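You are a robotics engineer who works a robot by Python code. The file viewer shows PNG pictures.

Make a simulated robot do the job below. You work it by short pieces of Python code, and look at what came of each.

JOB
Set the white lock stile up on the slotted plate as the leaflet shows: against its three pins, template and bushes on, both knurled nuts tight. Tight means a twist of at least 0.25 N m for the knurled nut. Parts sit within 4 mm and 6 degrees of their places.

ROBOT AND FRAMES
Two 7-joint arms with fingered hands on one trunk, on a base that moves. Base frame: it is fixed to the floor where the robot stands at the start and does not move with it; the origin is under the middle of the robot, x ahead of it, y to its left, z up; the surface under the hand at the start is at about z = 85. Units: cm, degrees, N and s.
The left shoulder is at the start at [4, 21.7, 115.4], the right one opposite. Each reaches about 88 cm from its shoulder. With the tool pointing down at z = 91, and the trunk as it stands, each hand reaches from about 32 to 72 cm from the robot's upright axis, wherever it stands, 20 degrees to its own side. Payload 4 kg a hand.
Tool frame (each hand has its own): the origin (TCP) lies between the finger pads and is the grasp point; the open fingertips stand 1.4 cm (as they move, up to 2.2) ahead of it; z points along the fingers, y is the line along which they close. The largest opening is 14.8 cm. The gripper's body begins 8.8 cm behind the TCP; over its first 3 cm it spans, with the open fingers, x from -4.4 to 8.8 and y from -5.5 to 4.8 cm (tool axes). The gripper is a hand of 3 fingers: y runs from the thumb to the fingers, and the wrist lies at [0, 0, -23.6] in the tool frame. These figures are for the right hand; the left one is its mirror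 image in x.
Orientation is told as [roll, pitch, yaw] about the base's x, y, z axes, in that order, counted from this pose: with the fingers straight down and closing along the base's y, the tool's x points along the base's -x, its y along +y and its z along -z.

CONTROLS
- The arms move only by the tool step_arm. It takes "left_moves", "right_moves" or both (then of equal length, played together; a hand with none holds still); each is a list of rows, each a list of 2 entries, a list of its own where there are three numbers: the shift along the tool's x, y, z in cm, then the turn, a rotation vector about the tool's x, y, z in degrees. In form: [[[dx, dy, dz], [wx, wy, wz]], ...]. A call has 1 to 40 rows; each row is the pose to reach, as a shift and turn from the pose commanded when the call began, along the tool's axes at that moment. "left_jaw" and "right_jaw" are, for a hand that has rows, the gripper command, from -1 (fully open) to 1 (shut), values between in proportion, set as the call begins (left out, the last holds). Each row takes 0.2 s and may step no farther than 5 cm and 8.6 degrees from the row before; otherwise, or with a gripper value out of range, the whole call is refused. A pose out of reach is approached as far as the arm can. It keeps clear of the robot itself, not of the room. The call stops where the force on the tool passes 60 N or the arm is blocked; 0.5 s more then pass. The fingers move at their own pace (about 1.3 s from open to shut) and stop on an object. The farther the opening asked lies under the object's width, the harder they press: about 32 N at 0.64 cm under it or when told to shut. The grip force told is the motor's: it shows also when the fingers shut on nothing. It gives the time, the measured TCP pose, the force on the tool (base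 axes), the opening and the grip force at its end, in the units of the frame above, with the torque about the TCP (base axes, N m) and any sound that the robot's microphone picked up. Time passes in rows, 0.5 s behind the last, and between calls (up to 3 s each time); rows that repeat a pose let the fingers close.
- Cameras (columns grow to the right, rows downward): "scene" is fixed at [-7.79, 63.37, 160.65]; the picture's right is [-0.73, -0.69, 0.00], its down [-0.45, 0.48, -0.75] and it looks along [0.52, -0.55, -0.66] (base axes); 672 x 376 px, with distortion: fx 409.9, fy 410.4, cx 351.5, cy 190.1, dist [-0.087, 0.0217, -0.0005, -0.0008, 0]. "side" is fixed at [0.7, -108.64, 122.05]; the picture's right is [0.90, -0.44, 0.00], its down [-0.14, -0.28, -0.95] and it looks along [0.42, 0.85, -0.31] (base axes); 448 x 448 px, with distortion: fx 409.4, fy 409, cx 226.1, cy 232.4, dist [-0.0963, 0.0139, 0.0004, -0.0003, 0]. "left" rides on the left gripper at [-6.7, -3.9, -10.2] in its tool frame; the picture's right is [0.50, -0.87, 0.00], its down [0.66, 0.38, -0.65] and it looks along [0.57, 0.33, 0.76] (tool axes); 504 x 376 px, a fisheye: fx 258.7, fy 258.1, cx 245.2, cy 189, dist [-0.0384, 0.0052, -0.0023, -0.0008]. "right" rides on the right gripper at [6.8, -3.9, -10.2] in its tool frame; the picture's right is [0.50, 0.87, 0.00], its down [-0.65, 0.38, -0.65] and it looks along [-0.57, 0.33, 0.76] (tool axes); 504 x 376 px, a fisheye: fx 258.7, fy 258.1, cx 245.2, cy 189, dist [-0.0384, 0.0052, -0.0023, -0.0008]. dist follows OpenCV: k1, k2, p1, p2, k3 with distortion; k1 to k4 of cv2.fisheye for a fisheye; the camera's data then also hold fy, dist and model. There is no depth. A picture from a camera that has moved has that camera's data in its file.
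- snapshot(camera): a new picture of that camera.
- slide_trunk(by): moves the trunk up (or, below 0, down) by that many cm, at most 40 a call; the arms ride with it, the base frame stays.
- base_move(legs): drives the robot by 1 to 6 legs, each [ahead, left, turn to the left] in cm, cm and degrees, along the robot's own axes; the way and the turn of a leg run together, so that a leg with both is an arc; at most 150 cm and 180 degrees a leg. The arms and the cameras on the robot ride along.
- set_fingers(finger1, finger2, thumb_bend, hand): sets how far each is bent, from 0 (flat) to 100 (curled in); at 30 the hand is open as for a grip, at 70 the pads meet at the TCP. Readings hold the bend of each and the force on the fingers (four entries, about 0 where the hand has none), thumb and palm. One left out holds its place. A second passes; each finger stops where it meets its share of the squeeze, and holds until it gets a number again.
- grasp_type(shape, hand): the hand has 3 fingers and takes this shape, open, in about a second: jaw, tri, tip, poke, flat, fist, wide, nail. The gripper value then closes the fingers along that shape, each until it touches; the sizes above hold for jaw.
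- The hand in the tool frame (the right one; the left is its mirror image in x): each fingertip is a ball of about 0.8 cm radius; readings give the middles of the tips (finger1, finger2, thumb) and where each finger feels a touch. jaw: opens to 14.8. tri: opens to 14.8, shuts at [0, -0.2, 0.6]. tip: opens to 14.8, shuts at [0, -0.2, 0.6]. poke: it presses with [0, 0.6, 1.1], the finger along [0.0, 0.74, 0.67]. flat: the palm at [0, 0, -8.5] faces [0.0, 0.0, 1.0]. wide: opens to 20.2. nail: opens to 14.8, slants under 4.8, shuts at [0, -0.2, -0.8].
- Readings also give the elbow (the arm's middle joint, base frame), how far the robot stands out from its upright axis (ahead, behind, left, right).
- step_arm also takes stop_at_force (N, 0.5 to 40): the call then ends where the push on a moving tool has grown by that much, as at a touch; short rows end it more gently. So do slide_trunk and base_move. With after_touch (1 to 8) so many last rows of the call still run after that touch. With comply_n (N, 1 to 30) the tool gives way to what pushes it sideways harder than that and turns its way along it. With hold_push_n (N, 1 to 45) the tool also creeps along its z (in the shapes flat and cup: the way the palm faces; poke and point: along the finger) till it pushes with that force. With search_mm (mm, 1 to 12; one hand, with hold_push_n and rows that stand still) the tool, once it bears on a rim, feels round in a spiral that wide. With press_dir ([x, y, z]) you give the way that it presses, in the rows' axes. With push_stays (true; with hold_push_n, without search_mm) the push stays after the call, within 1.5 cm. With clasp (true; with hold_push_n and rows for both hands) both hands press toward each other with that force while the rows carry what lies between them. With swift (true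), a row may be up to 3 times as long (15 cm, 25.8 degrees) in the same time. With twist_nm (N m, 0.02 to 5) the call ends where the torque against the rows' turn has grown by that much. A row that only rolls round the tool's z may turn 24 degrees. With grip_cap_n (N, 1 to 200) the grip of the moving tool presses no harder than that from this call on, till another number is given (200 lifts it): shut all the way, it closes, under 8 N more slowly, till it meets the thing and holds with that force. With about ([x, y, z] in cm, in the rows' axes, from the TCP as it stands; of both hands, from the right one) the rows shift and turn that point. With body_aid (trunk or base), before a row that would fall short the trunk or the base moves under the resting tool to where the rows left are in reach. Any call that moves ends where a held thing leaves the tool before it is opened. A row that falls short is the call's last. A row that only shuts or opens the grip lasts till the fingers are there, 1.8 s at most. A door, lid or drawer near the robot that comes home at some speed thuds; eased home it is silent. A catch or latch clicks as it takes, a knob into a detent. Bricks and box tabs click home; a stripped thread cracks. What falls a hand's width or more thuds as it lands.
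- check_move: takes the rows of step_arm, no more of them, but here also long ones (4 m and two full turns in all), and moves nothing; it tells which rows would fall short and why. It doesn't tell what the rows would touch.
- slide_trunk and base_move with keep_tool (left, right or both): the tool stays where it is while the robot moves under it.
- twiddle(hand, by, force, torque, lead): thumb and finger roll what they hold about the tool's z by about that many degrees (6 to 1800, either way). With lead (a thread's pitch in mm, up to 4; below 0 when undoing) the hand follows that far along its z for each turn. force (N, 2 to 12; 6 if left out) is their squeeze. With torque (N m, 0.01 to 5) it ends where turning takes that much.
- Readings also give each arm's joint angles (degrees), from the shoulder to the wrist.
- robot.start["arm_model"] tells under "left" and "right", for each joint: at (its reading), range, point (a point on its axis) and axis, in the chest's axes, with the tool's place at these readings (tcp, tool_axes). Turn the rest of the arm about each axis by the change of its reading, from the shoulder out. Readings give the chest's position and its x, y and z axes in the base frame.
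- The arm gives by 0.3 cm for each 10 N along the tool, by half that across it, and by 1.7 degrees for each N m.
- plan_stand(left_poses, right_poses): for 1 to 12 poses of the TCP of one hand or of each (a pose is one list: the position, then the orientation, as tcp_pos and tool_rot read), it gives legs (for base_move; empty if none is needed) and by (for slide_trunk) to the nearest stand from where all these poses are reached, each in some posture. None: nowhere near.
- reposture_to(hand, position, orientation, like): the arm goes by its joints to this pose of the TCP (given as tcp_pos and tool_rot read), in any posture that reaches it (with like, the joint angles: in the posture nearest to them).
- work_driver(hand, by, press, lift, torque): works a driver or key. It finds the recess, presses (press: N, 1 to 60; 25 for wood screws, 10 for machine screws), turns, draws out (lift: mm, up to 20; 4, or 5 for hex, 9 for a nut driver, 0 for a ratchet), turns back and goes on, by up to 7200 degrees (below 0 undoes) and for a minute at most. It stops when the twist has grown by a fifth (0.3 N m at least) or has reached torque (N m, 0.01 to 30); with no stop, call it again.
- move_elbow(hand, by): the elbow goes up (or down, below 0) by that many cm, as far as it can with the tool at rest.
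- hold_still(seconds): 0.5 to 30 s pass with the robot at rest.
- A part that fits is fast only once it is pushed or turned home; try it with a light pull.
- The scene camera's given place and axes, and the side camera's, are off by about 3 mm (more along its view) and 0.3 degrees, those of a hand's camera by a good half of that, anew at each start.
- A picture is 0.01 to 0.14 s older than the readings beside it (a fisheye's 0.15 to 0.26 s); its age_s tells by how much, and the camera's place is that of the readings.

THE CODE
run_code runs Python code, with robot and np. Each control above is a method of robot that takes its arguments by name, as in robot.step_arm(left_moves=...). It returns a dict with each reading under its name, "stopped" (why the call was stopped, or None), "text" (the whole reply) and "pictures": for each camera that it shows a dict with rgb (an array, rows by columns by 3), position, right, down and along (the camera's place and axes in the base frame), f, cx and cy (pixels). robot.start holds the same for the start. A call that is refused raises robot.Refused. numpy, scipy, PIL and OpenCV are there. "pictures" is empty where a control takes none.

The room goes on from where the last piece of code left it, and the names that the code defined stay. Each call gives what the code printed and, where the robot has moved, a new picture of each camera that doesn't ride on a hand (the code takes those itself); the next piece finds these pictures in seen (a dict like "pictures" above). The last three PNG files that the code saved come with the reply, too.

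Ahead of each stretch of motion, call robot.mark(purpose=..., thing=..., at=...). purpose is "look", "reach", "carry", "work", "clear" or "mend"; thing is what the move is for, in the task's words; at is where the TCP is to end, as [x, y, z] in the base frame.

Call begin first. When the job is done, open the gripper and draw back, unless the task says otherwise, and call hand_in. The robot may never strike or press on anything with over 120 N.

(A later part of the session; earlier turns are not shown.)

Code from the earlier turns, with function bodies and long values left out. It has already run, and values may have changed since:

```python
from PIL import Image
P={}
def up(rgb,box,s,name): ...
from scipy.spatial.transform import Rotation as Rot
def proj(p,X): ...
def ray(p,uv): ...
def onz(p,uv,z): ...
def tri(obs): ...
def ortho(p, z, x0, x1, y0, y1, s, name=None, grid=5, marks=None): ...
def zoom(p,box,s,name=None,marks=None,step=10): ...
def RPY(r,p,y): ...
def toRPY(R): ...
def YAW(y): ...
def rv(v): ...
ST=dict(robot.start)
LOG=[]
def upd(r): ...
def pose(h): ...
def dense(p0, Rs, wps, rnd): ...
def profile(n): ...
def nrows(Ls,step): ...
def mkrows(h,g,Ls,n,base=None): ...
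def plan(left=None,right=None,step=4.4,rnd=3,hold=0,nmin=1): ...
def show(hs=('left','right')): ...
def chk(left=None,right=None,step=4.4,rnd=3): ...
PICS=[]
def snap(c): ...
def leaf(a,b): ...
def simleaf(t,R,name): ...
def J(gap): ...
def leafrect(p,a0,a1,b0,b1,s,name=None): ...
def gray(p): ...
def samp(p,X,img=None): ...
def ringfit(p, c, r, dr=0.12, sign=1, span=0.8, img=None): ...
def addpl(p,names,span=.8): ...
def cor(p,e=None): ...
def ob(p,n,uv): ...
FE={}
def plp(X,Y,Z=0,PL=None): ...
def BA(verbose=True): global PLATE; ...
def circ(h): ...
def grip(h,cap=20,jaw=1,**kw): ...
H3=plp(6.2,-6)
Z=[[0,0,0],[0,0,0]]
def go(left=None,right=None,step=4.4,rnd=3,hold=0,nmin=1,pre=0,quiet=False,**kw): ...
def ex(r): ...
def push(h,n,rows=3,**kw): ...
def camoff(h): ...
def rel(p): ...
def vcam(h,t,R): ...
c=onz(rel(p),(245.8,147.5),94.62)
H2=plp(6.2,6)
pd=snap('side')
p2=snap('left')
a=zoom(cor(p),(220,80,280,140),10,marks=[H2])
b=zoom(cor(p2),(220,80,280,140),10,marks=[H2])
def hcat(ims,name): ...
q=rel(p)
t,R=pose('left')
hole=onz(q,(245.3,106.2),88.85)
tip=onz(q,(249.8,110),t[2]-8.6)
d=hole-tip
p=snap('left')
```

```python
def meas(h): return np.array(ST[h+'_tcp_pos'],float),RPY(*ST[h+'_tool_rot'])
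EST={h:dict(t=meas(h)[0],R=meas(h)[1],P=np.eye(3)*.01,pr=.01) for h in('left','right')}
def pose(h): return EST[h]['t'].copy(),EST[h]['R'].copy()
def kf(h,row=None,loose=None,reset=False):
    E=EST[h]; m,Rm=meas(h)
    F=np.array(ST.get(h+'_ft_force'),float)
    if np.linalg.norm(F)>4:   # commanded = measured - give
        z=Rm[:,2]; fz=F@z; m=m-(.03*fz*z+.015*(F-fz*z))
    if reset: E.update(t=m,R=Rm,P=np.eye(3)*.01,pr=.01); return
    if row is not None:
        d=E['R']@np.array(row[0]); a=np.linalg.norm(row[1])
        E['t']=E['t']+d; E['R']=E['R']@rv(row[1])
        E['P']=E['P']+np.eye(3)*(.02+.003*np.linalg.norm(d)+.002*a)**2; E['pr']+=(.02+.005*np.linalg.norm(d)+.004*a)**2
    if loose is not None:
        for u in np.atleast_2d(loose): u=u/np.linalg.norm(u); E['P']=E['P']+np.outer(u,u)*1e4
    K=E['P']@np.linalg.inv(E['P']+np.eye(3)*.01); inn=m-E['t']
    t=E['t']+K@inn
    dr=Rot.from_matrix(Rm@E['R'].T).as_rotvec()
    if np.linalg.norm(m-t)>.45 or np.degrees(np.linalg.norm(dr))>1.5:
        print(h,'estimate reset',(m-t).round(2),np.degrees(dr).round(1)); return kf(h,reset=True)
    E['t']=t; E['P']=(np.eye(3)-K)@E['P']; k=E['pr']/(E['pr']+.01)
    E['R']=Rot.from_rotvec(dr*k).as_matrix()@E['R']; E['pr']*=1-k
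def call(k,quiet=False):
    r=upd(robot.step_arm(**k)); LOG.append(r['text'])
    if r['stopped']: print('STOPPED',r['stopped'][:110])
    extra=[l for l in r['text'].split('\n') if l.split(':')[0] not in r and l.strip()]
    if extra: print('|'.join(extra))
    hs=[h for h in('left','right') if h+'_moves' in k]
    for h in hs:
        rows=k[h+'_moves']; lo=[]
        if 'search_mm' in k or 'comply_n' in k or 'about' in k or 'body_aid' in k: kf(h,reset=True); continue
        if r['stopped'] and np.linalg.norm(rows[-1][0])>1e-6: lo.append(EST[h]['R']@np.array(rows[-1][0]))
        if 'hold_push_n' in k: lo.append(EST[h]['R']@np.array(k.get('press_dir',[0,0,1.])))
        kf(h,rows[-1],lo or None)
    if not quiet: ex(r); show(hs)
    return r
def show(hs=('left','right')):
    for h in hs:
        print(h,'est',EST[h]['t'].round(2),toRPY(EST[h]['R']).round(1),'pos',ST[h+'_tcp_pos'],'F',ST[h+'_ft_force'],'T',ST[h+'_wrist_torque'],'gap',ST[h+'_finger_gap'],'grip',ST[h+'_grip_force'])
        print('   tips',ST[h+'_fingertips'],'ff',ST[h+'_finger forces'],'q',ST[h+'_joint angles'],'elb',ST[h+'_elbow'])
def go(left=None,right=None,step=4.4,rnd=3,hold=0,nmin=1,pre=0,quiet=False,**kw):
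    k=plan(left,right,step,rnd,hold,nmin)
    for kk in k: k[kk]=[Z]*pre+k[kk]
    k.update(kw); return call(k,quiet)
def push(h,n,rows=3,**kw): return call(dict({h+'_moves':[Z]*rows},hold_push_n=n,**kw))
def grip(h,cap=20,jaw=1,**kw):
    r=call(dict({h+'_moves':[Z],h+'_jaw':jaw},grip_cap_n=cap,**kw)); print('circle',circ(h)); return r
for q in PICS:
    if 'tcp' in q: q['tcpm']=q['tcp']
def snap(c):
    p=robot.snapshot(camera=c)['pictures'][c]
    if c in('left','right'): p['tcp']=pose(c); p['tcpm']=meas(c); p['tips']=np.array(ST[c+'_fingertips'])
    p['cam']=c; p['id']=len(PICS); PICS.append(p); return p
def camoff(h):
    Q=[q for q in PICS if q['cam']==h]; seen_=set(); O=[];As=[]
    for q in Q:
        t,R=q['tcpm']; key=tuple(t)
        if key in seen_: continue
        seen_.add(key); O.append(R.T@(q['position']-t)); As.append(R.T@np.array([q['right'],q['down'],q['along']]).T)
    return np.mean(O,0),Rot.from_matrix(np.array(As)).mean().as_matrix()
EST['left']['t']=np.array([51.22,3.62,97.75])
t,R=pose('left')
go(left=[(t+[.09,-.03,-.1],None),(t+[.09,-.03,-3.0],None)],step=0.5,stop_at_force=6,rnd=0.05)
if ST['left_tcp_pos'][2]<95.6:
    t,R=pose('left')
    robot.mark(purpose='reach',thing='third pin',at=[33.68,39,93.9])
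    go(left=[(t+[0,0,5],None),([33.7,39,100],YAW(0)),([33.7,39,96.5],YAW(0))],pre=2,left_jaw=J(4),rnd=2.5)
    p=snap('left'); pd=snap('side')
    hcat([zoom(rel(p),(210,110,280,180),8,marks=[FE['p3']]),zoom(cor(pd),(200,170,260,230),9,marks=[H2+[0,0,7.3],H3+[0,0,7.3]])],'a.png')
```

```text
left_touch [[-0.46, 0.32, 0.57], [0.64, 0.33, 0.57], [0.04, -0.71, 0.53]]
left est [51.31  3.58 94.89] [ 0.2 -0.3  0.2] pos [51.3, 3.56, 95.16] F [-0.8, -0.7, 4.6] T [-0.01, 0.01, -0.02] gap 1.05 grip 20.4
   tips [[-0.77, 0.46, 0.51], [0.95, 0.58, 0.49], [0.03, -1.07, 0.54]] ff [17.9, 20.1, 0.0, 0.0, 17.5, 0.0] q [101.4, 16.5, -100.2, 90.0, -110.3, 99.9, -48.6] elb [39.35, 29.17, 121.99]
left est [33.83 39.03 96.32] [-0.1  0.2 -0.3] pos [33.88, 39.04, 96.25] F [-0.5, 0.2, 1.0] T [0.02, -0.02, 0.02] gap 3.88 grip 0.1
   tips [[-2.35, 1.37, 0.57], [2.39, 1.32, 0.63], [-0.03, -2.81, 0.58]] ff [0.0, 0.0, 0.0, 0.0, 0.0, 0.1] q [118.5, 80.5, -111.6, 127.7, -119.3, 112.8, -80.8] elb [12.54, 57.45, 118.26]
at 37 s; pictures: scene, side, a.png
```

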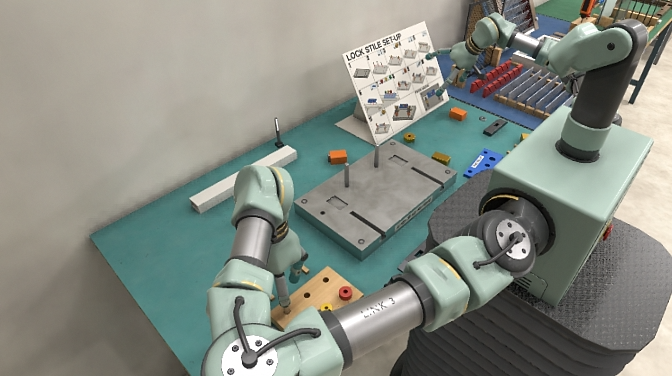

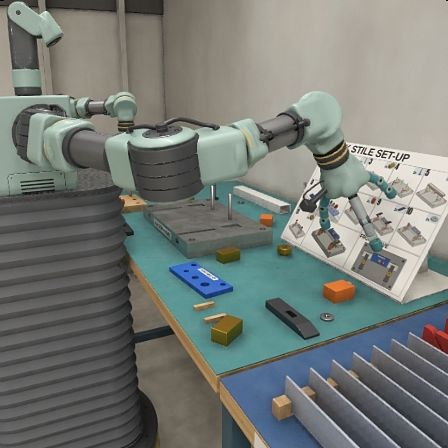

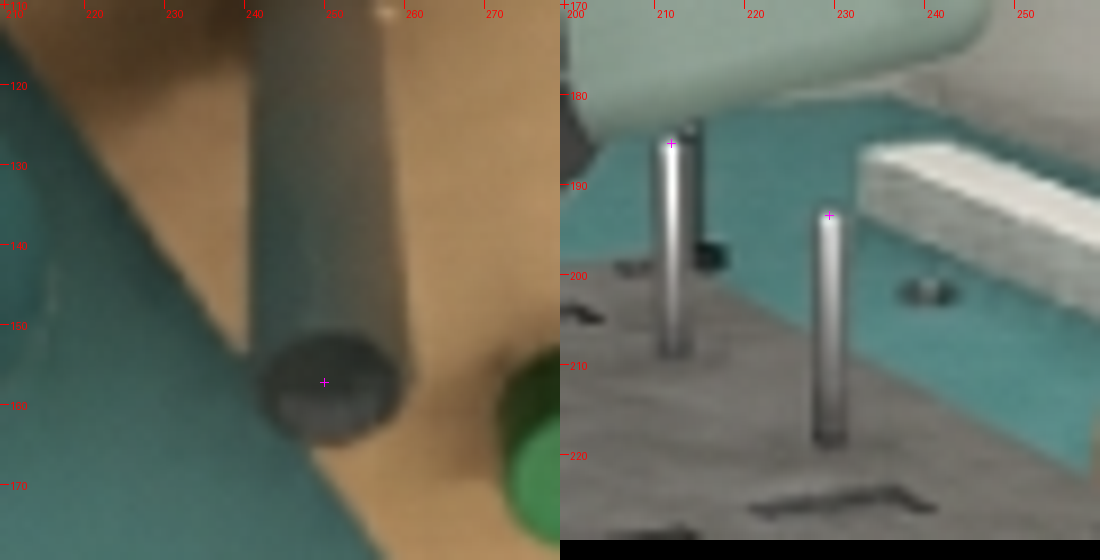

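```python
o,A=camoff('left'); tc=cor(dict(P['left'],position=o,right=A[:,0],down=A[:,1],along=A[:,2]))
er=np.array([np.cos(np.radians(150)),np.sin(np.radians(150)),0]); en=np.array([-er[1],er[0],0])
for nm,uv in dict(open_big=(79,166.5),open_small=(93.5,111),g5_big=(110.5,167.5),g5_small=(161,131),shut_small=(207.5,149.5),base=(120,325),g5_base=(120,325)).items():
    d=ray(tc,uv); X=tc['position']+d*((0.9 if 'base' not in nm else .3)-tc['position']@en)/(d@en); print(nm,'r',round(X@er,2),'z',round(X[2],2))
c=onz(rel(p),(250.5,157.8),94.62); print(c)
go(left=[([c[0],c[1],93.85],YAW(0))],step=2,quiet=True)
grip('left',20)
H1=plp(3.4,17.6)
t,R=pose('left')
robot.mark(purpose='carry',thing='third pin',at=[H1[0],H1[1],95.3])
go(left=[(t+[0,0,6.5],None),([H1[0]+.2,H1[1]+2,100.3],None),([H1[0]+.2,H1[1],98.0],YAW(0))],right=[([50,-42,102],rv([0,-12,0])@YAW(-12)),([41.5,-29,99],YAW(8))],rnd=2.5,step=4,right_jaw=J(8))
p=snap('left'); pr=snap('right'); pd=snap('side')
zoom(rel(p),(220,80,280,210),8,'a.png',marks=[H1])
zoom(rel(pr),(0,0,504,376),2.5,'b.png',step=50)
```

```text
open_big r 6.59 z -4.67
open_small r 7.71 z -1.58
g5_big r 5.64 z -4.13
g5_small r 4.7 z -0.96
shut_small r 2.53 z -0.8
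base r 3.8 z -8.56
g5_base r 3.8 z -8.56
[33.65581444 38.92266554 94.62      ]
   left_mean force [0.1, -0.13, 0.29]
   left_touch [[-0.58, 0.51, 0.52], [0.62, 0.61, 0.52], [0.02, 0.0, 0.57]]
   right_mean force [0.06, 0.11, -0.16]
left est [33.65 38.9  93.79] [-0.1  0.1  0.1] pos [33.64, 38.89, 93.75] F [0.1, -0.2, 0.0] T [0.02, 0.01, 0.0] gap 0.49 grip 20.3
   tips [[-1.1, 0.61, 0.51], [1.22, 0.53, 0.47], [0.02, -0.59, 0.5]] ff [17.9, 15.7, 0.0, 0.0, 14.6, 0.0] q [114.5, 80.8, -112.5, 128.7, -120.4, 107.9, -77.2] elb [12.3, 57.39, 117.61]
circle (array([0.06, 0.57]), 0.36, np.float64(0.49))
STOPPED stopped in row 2 (left hand): the held thing left the tool; the commanded pose is now the measured one
right estimate reset [-0.06 -0.05  0.03] [ 11.3 -33.3 -36.4]
left est [33.73 38.6  94.36] [0.  0.  0.1] pos [33.65, 38.61, 94.72] F [1.0, -1.0, -1.8] T [0.04, 0.06, 0.01] gap 0.0 grip 5.8
   tips [[-0.97, 0.52, 0.82], [1.0, 0.35, 0.79], [0.04, -0.14, 0.4]] ff [0.0, 0.1, 0.0, 0.0, 0.0, 0.0] q [114.5, 80.6, -110.6, 128.4, -120.2, 109.9, -78.2] elb [12.5, 57.05, 117.88]
right est [ 58.32 -51.84  99.56] [ 18.7 -29.6 -34.5] pos [58.32, -51.84, 99.56] F [0.5, -0.3, 0.0] T [0.06, -0.02, -0.01] gap 11.34 grip 0.0
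   tips [[5.3, 2.97, 0.67], [-5.19, 3.0, 0.61], [-0.03, -6.36, 0.6]] ff [0.0, 0.0, 0.1, 0.1, 0.1, 0.1] q [78.7, 72.2, -67.1, 88.0, -126.0, 81.0, 111.8] elb [17.91, -55.45, 113.61]
at 40 s; pictures: scene, side, a.png, b.png
```

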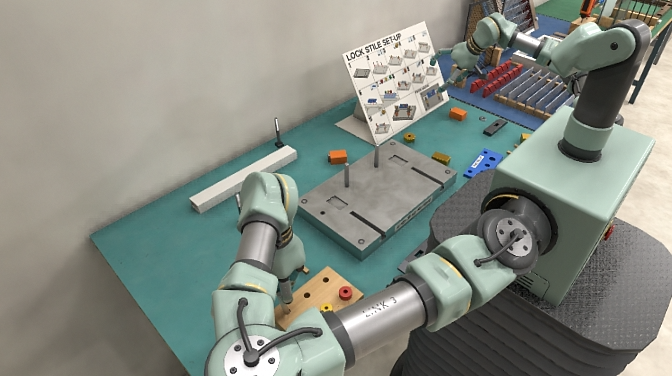

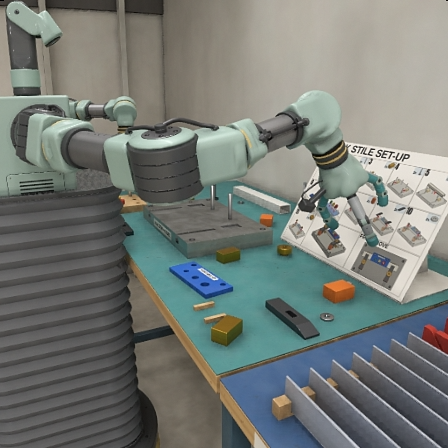

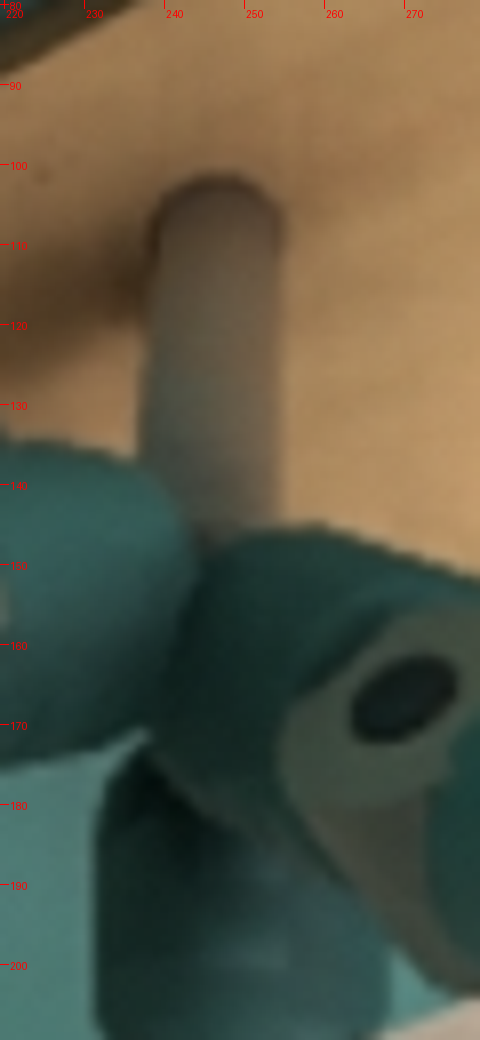

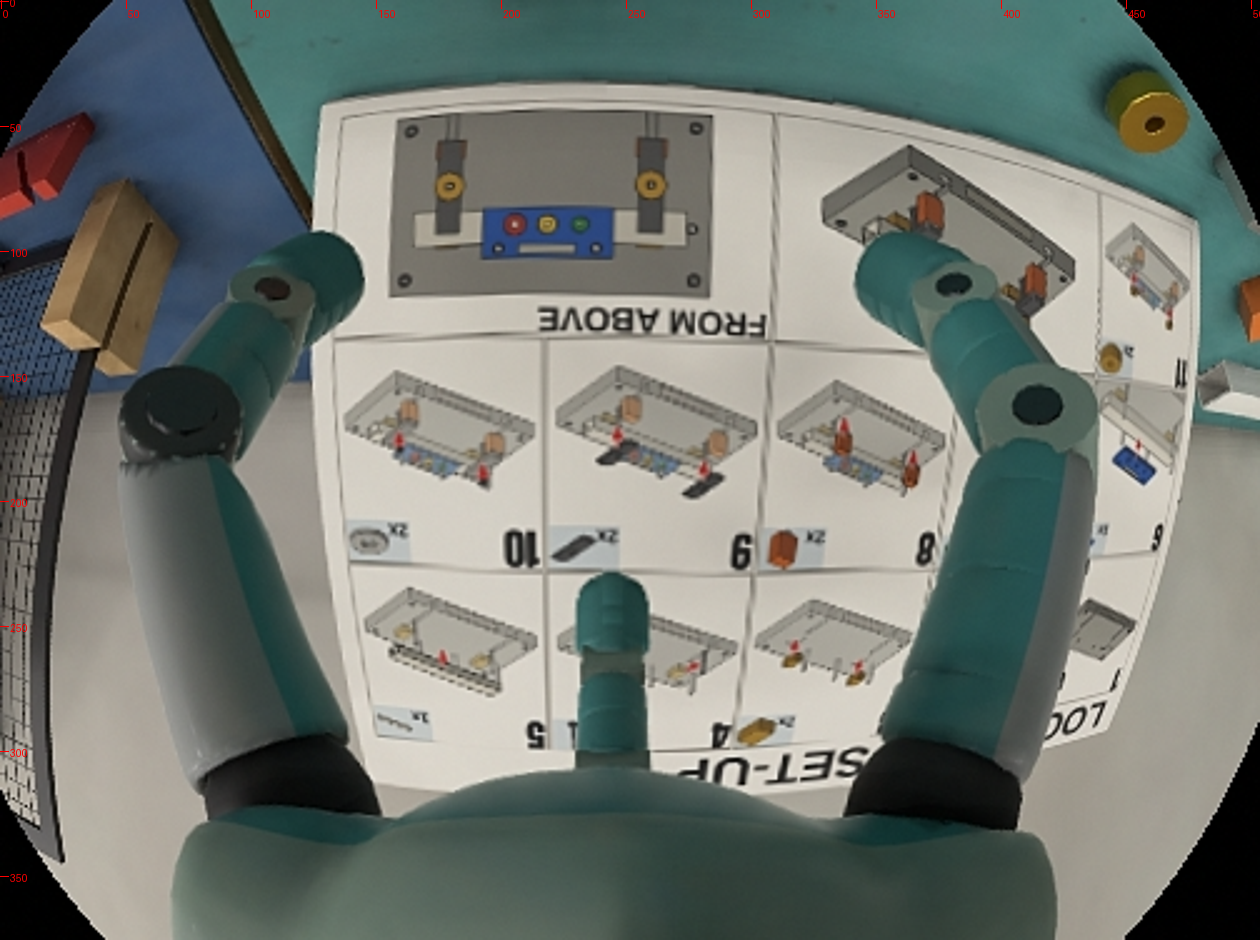

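```python
print(LOG[-1][:900])
p=snap('left'); ps=snap('scene')
zoom(rel(p),(170,70,330,240),6,'a.png',marks=[FE['p3'],[33.7,39,87.37]])
zoom(cor(ps),(250,250,330,340),10,'b.png',marks=[FE['p3'],[33.7,39,87.37]])
```

```text
t: 40.4
left_tcp_pos: [33.65, 38.61, 94.72]
left_tool_rot: [0.0, 0.0, 0.2]
left_ft_force: [1.0, -1.0, -1.8]
left_wrist_torque: [0.04, 0.06, 0.01]
left_finger_gap: 0.0
left_grip_force: 5.8
left_shape: jaw
left_bend: [67.0, 68.0, 70.0]
left_finger forces: [0.0, 0.1, 0.0, 0.0, 0.0, 0.0]
left_fingertips: [[-0.97, 0.52, 0.82], [1.0, 0.35, 0.79], [0.04, -0.14, 0.4]]
left_joint angles: [114.5, 80.6, -110.6, 128.4, -120.2, 109.9, -78.2]
left_elbow: [12.5, 57.05, 117.88]
right_tcp_pos: [58.32, -51.84, 99.56]
right_tool_rot: [18.7, -29.6, -34.5]
right_ft_force: [0.5, -0.3, 0.0]
right_wrist_torque: [0.06, -0.02, -0.01]
right_finger_gap: 11.34
right_grip_force: 0.0
right_shape: jaw
right_bend: [42.0, 42.0, 38.0]
right_finger forces: [0.0, 0.0, 0.1, 0.1, 0.1, 0.1]
right_fingertips: [[5.3, 2.97, 0.67], [-5.19, 3.0, 0.61], [-0.03, -6.36, 0.6]]
right_joint angles: [78.7, 72.2, -67.1, 88.0, -126.0, 81.0,
at 41 s; pictures: a.png, b.png
```

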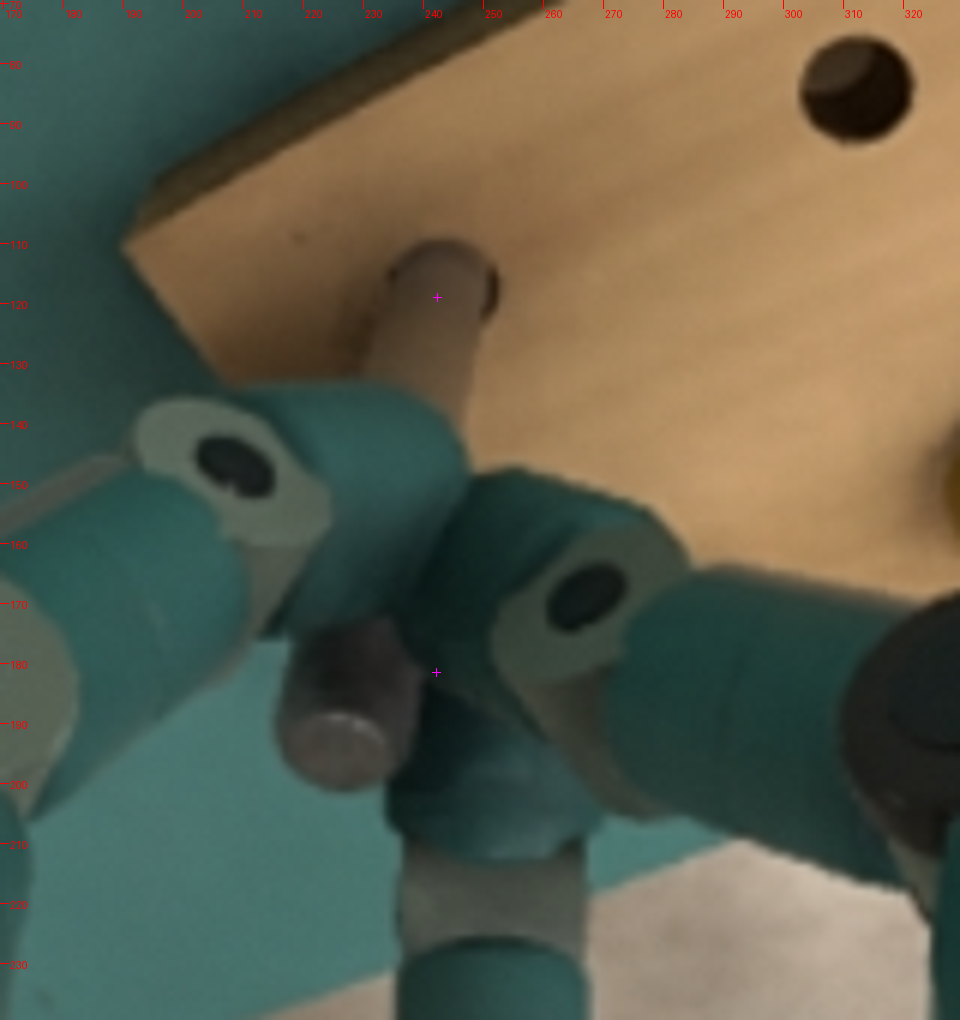

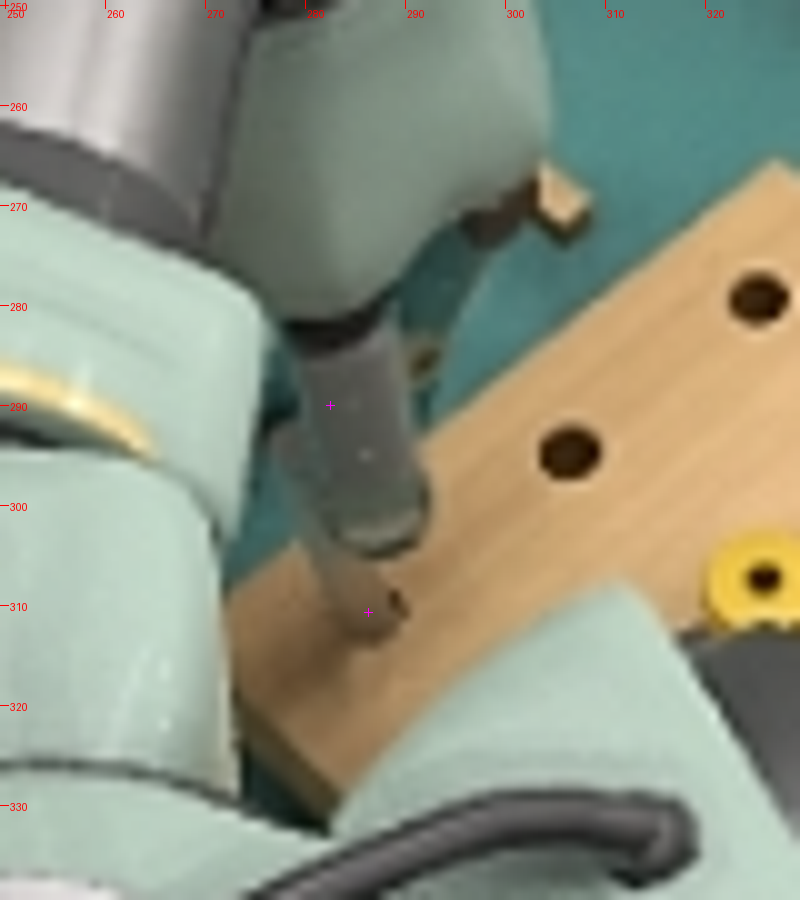

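```python
print(onz(rel(p),(226.3,194),94.6),onz(cor(ps),(278.7,293.3),94.6),tri([(rel(p),(226.3,194)),(cor(ps),(278.7,293.3))]))
c=onz(rel(p),(226.3,194),94.6)
kf('left',reset=True)
robot.mark(purpose='mend',thing='third pin',at=[c[0],c[1],94.5])
go(left=[([c[0],c[1]-.1,94.6],YAW(0))],pre=2,left_jaw=J(3.5),quiet=True)
p=snap('left'); ps=snap('scene')
hcat([zoom(rel(p),(200,90,300,220),6,marks=[FE['p3'],[33.7,39,87.37]]),zoom(cor(ps),(260,270,310,330),10,marks=[FE['p3'],[33.7,39,87.37]])],'a.png')
show()
```

```text
[33.37738657 40.07172138 94.6       ] [33.60498794 39.95010582 94.6       ] (array([33.49, 39.99, 94.76]), [array([-0., -0.]), array([ 0.1, -0. ])])
left est [33.31 40.09 94.34] [-0.1  0.1  0.1] pos [33.25, 40.2, 94.1] F [0.5, -0.3, 0.6] T [-0.03, -0.03, -0.01] gap 3.45 grip 0.1
   tips [[-2.25, 1.28, 0.57], [2.18, 1.32, 0.68], [-0.02, -2.6, 0.63]] ff [0.1, 0.1, 0.0, 0.0, 0.0, 0.0] q [114.3, 83.0, -110.8, 127.8, -121.3, 110.5, -81.2] elb [11.27, 57.54, 117.23]
right est [ 58.32 -51.84  99.56] [ 18.7 -29.6 -34.5] pos [58.59, -51.54, 99.67] F [0.1, -0.5, -1.8] T [0.01, -0.03, -0.01] gap 7.97 grip 0.1
   tips [[4.11, 2.41, 0.52], [-4.16, 2.47, 0.58], [0.03, -4.82, 0.6]] ff [0.0, 0.1, 0.1, 0.0, 0.0, 0.0] q [78.7, 72.2, -67.0, 88.0, -126.0, 80.8, 111.9] elb [17.91, -55.45, 113.61]
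at 43 s; pictures: scene, side, a.png
```

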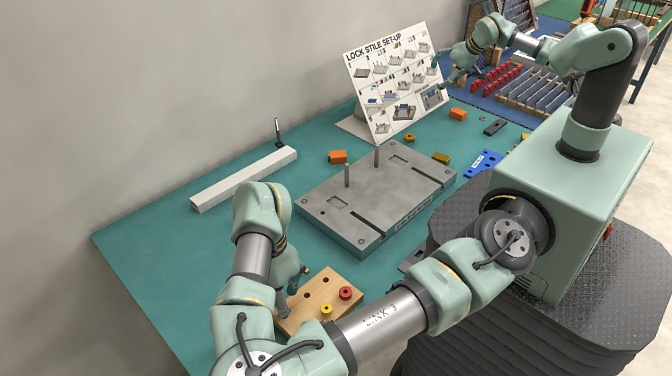

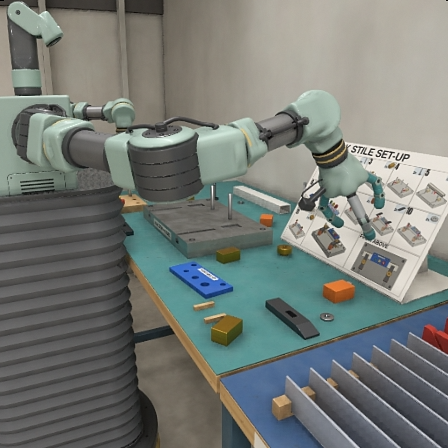

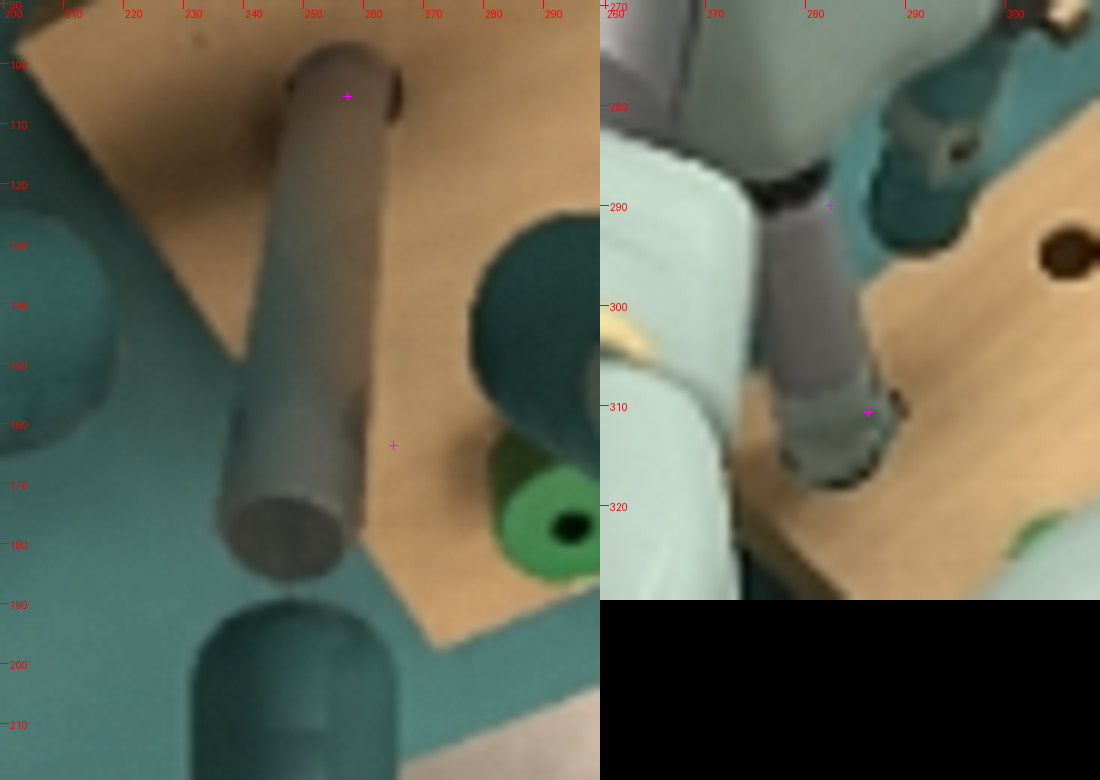

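```python
q=rel(p); top=onz(q,(247.8,179),94.62); base=onz(q,(255.6,104.7),87.37); print(top,base)
ax=(top-base)/np.linalg.norm(top-base)
def alignz(R,zdir):
    z=R[:,2]; c=np.cross(z,zdir); s=np.linalg.norm(c)
    return R if s<1e-9 else Rot.from_rotvec(c/s*np.arctan2(s,z@zdir)).as_matrix()@R
Rg=alignz(YAW(0),-ax); tg=top-ax*0.95+Rg[:,1]*0.2
print(tg,toRPY(Rg))
go(left=[(tg,Rg)],step=2.5,quiet=True)
grip('left',9)
p=snap('left'); zoom(rel(p),(200,90,300,220),6,'a.png')
```

```text
[33.30353232 40.08839622 94.62      ] [33.82532751 39.08124252 87.37      ]
[33.37206554 40.15611541 93.65396827] [-7.90878514 -4.07755682  0.28198758]
   left_mean force [0.2, -0.24, 0.14]
   left_touch [[-0.48, 0.04, 0.47], [0.09, -0.17, 0.55], [-0.14, -1.18, 0.55]]
   right_mean force [0.06, 0.02, -0.05]
left est [33.42 40.29 93.49] [-7.9 -3.9  0.1] pos [33.46, 40.38, 93.36] F [-0.3, -0.4, -1.0] T [0.03, 0.03, 0.02] gap 1.05 grip 6.5
   tips [[-0.65, 0.42, 0.49], [0.54, 0.29, 0.52], [0.03, -1.67, 0.71]] ff [4.7, 4.8, 0.1, 0.0, 6.6, 0.0] q [112.8, 88.9, -109.7, 126.4, -115.4, 101.5, -84.4] elb [7.58, 57.92, 115.53]
circle (array([-0.16, -0.58]), 0.31, np.float64(0.57))
at 46 s; pictures: scene, side, a.png
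```

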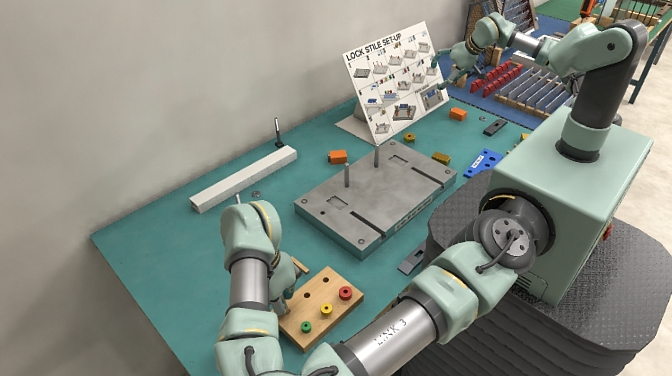

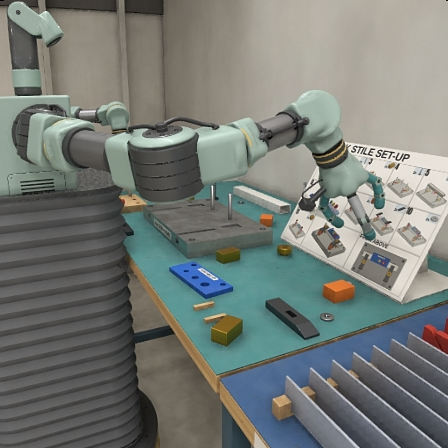

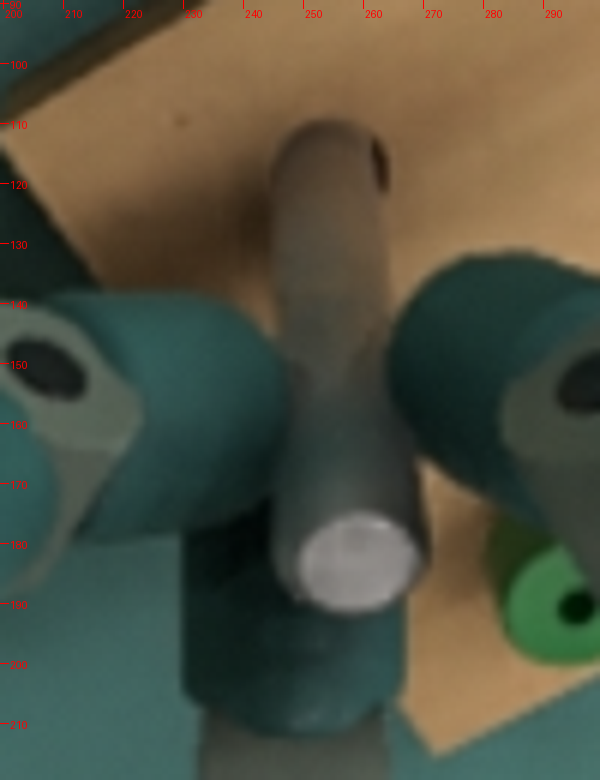

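```python
kf('right',reset=True)
t,R=pose('left')
robot.mark(purpose='carry',thing='third pin',at=[H1[0],H1[1]+.55,95.1])
go(left=[(t-R[:,2]*6.5,None),([H1[0]-.1,H1[1]+2.5,100.2],YAW(0)),([H1[0]-.1,H1[1]+.55,98.0],YAW(0))],right=[([50,-42,102],rv([0,-12,0])@YAW(-12)),([41.5,-29,99],YAW(8))],rnd=2.5,step=3.6)
p=snap('left'); pr=snap('right'); pd=snap('side'); ps=snap('scene')
hcat([zoom(rel(p),(225,80,285,210),7,marks=[H1]),zoom(cor(ps),(300,170,340,225),12,marks=[H1]),zoom(cor(pd),(175,160,210,215),12,marks=[H1])],'a.png')
zoom(rel(pr),(0,0,504,376),2.5,'b.png',step=50)
```

```text
left_touch [[-0.48, -0.14, 0.57], [0.07, -0.25, 0.54], [-0.13, -1.27, 0.54]]
left est [48.01 15.57 97.98] [ 0.   0.  -0.1] pos [48.01, 15.5, 97.97] F [-0.1, -0.4, -0.6] T [0.0, 0.01, 0.04] gap 1.13 grip 9.4
   tips [[-0.76, 0.38, 0.53], [0.44, 0.13, 0.55], [0.03, -1.77, 0.59]] ff [6.7, 4.6, 0.1, 0.0, 9.8, 0.0] q [106.7, 35.1, -101.7, 105.4, -109.2, 101.9, -53.4] elb [34.52, 40.18, 123.62]
right est [ 41.56 -29.18  98.94] [0.4 0.1 8. ] pos [41.57, -29.22, 98.93] F [0.0, 0.7, 0.2] T [-0.01, -0.03, 0.0] gap 7.97 grip 0.0
   tips [[4.11, 2.41, 0.52], [-4.16, 2.47, 0.58], [0.03, -4.82, 0.6]] ff [0.1, 0.0, 0.1, 0.0, 0.0, 0.2] q [93.5, 59.3, -79.7, 119.1, -125.6, 125.0, 98.9] elb [24.97, -51.35, 117.22]
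at 49 s; pictures: scene, side, a.png, b.png
```

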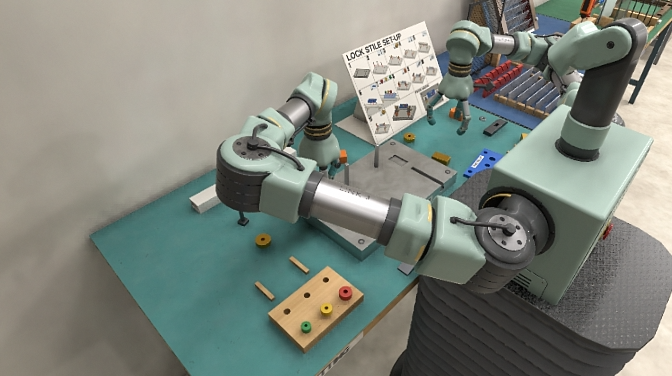

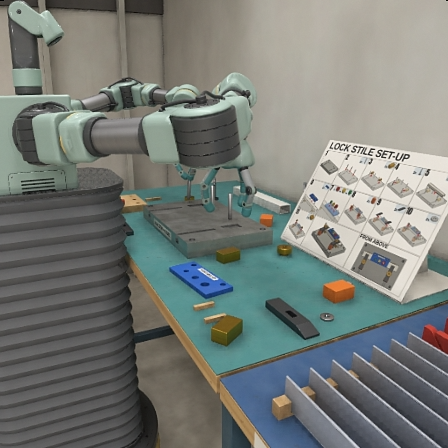

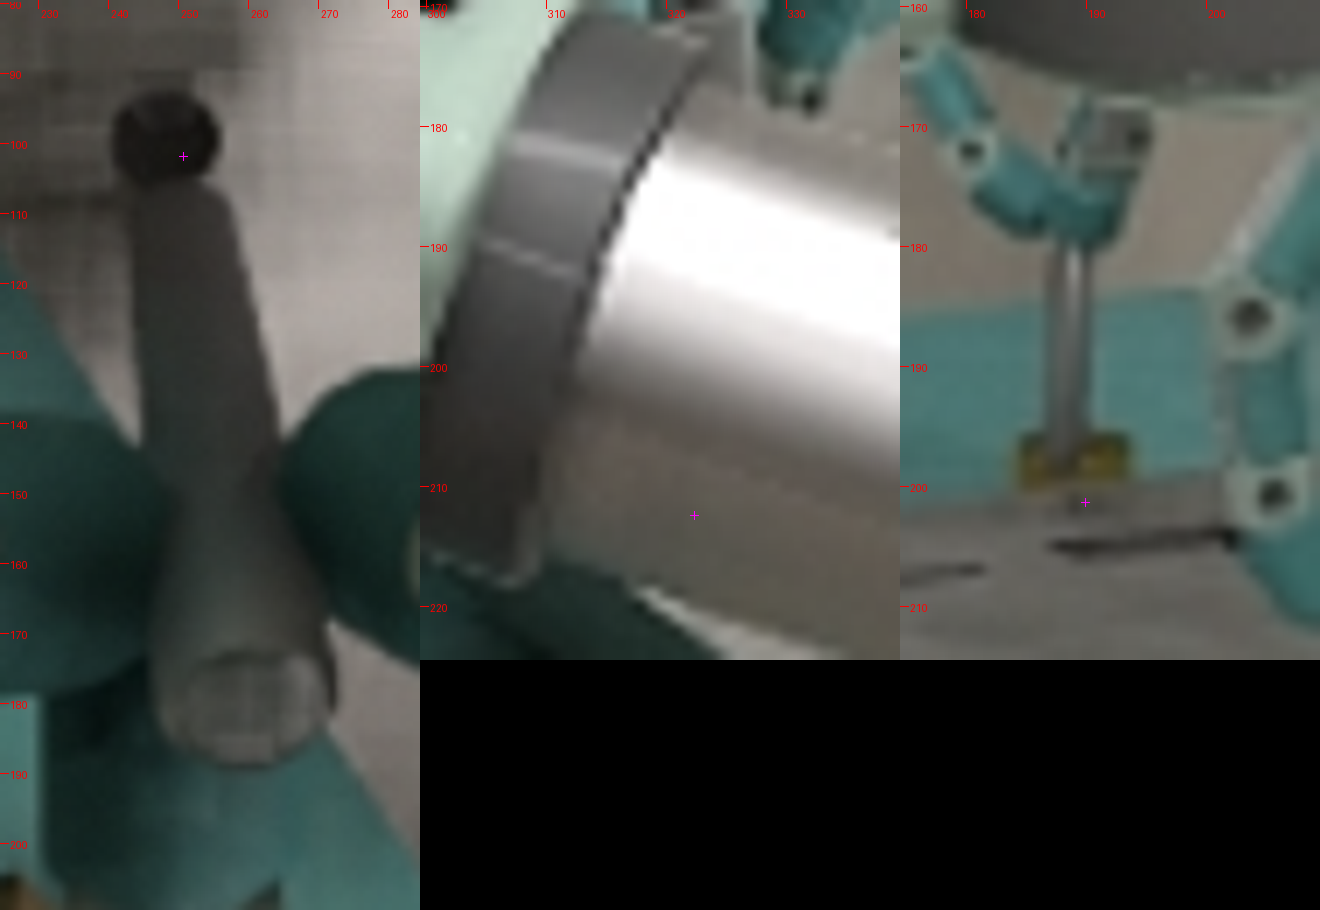

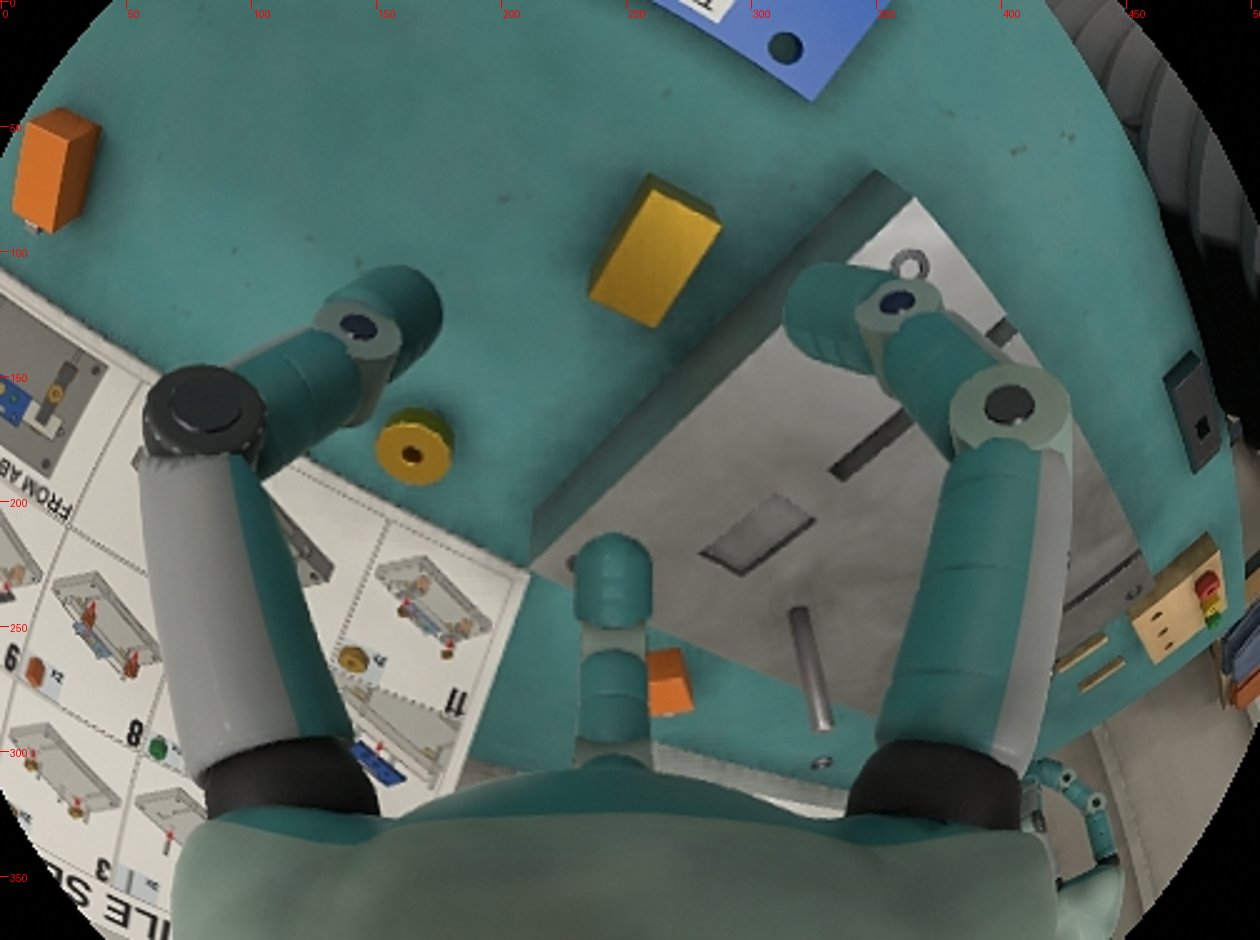

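```python
q=rel(p); t,R=pose('left')
hole=onz(q,(248,99.3),88.85); tip=onz(q,(250,110.8),89.7); top=onz(q,(260,180.3),99.2)
print(hole,tip,top, tri([(q,(250,110.8)),(cor(pd),(188.2,198.7))]),proj(cor(pd),tip),proj(cor(pd),top),proj(cor(pd),hole))
ob(p,'h1',(248,99.3))
ax=(top-tip)/np.linalg.norm(top-tip)
Q=alignz(np.eye(3),ax).T   # turns ax upright
tn=hole+[0,0,.4]+Q@(t-tip)
print(tn,toRPY(Q@R))
go(left=[(tn,Q@R)],step=2)
p=snap('left'); pd=snap('side')
hcat([zoom(rel(p),(225,80,285,210),7,marks=[H1]),zoom(cor(pd),(175,160,210,215),12,marks=[H1,H1+[0,0,7]])],'a.png')
```

```text
[48.41140319 15.21151343 88.85      ] [47.77740952 15.40566032 89.7       ] [48.30645431 14.75147785 99.2       ] (array([47.76, 15.41, 89.67]), [array([0. , 0.1]), array([0.4, 0.2])]) [188.62735955 198.79015029] [190.20306053 170.49338517] [190.68724511 201.21139439]
[48.18579741 15.94048766 97.50014271] [-3.93473489 -3.18551381  0.02817054]
   left_touch [[-0.48, -0.15, 0.51], [0.11, -0.22, 0.46], [-0.16, -1.31, 0.51]]
left est [48.17 15.97 97.41] [-4.  -3.1  0. ] pos [48.16, 16.02, 97.3] F [-0.1, 0.5, -1.1] T [-0.04, -0.05, 0.01] gap 1.15 grip 8.8
   tips [[-0.76, 0.38, 0.53], [0.44, 0.13, 0.55], [0.07, -1.71, 0.66]] ff [6.9, 4.9, 0.0, 0.1, 10.4, 0.0] q [104.7, 39.1, -99.6, 108.6, -110.5, 97.3, -51.3] elb [33.53, 42.43, 122.68]
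at 50 s; pictures: scene, side, a.png
```

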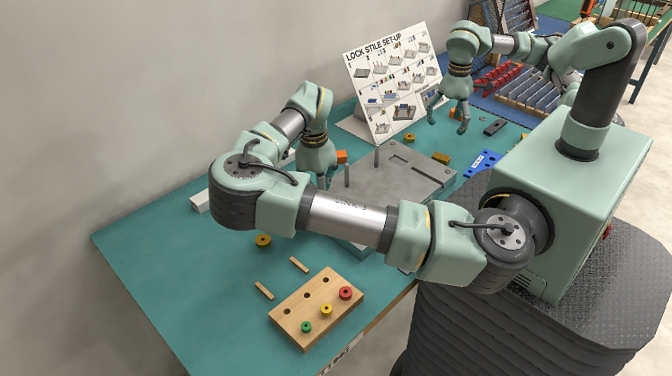

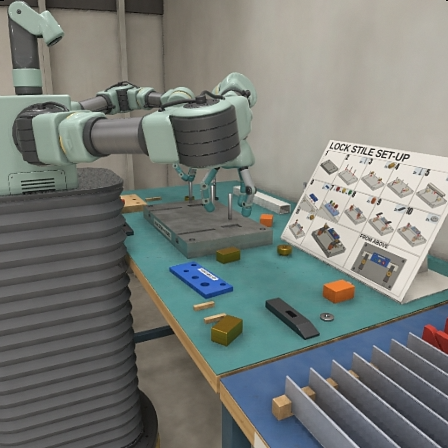

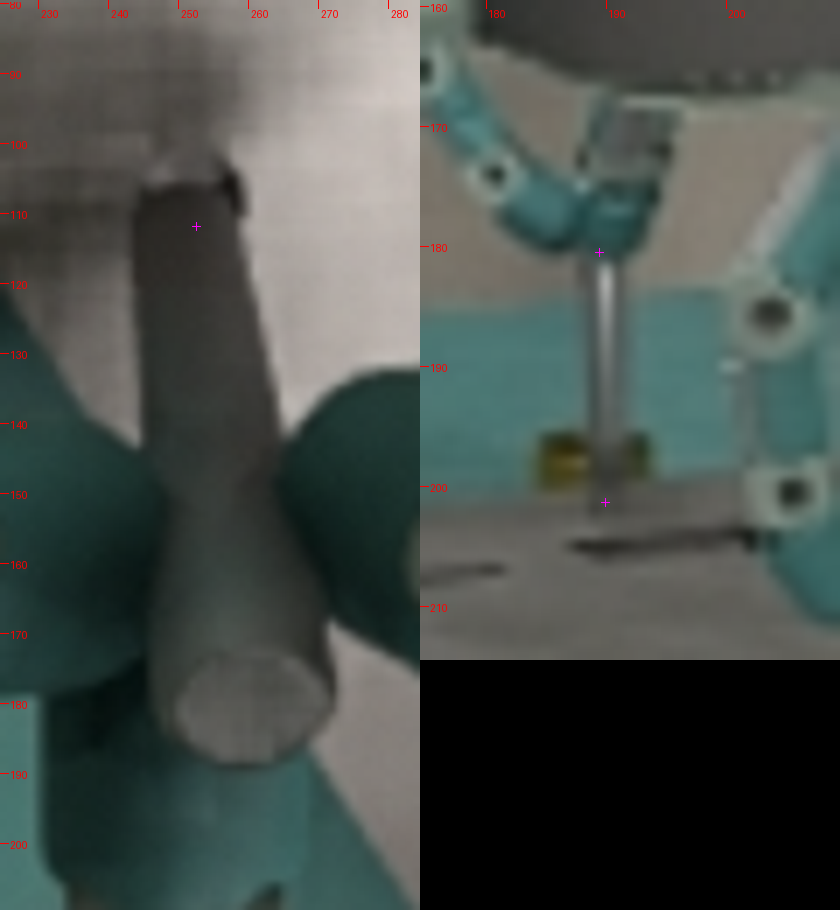

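```python
q=rel(p); t,R=pose('left')
hole=onz(q,(251.9,107.7),88.85); tip=onz(q,(250.6,111.0),89.2); d=hole-tip; d[2]=0; print(d)
go(left=[(t+d+[0,0,-.05],None),(t+d+[0,0,-3.0],None)],step=0.5,stop_at_force=5,rnd=0.05)
zoom(rel(pr),(220,55,305,145),10,'a.png')
zoom(rel(pr),(265,185,345,245),10,'b.png')
```

```text
[ 0.07756691 -0.18166173  0.        ]
STOPPED stopped in row 8 (left hand): the force on the tool changed by as much as was asked; the commanded pose now li
   left_touch [[-0.59, -0.04, 0.55], [0.12, -0.21, 0.48], [-0.17, -1.32, 0.5]]
left est [48.24 15.85 94.86] [-4.  -3.1  0. ] pos [48.25, 15.9, 94.86] F [-1.0, 0.5, 1.0] T [-0.01, -0.01, 0.01] gap 1.23 grip 8.8
   tips [[-0.76, 0.38, 0.53], [0.5, 0.23, 0.36], [0.1, -1.85, 0.54]] ff [7.2, 4.9, 0.1, 0.0, 10.6, 0.0] q [101.8, 39.0, -100.3, 109.0, -112.5, 94.9, -49.7] elb [33.95, 42.54, 120.93]
at 52 s; pictures: scene, side, a.png, b.png
```

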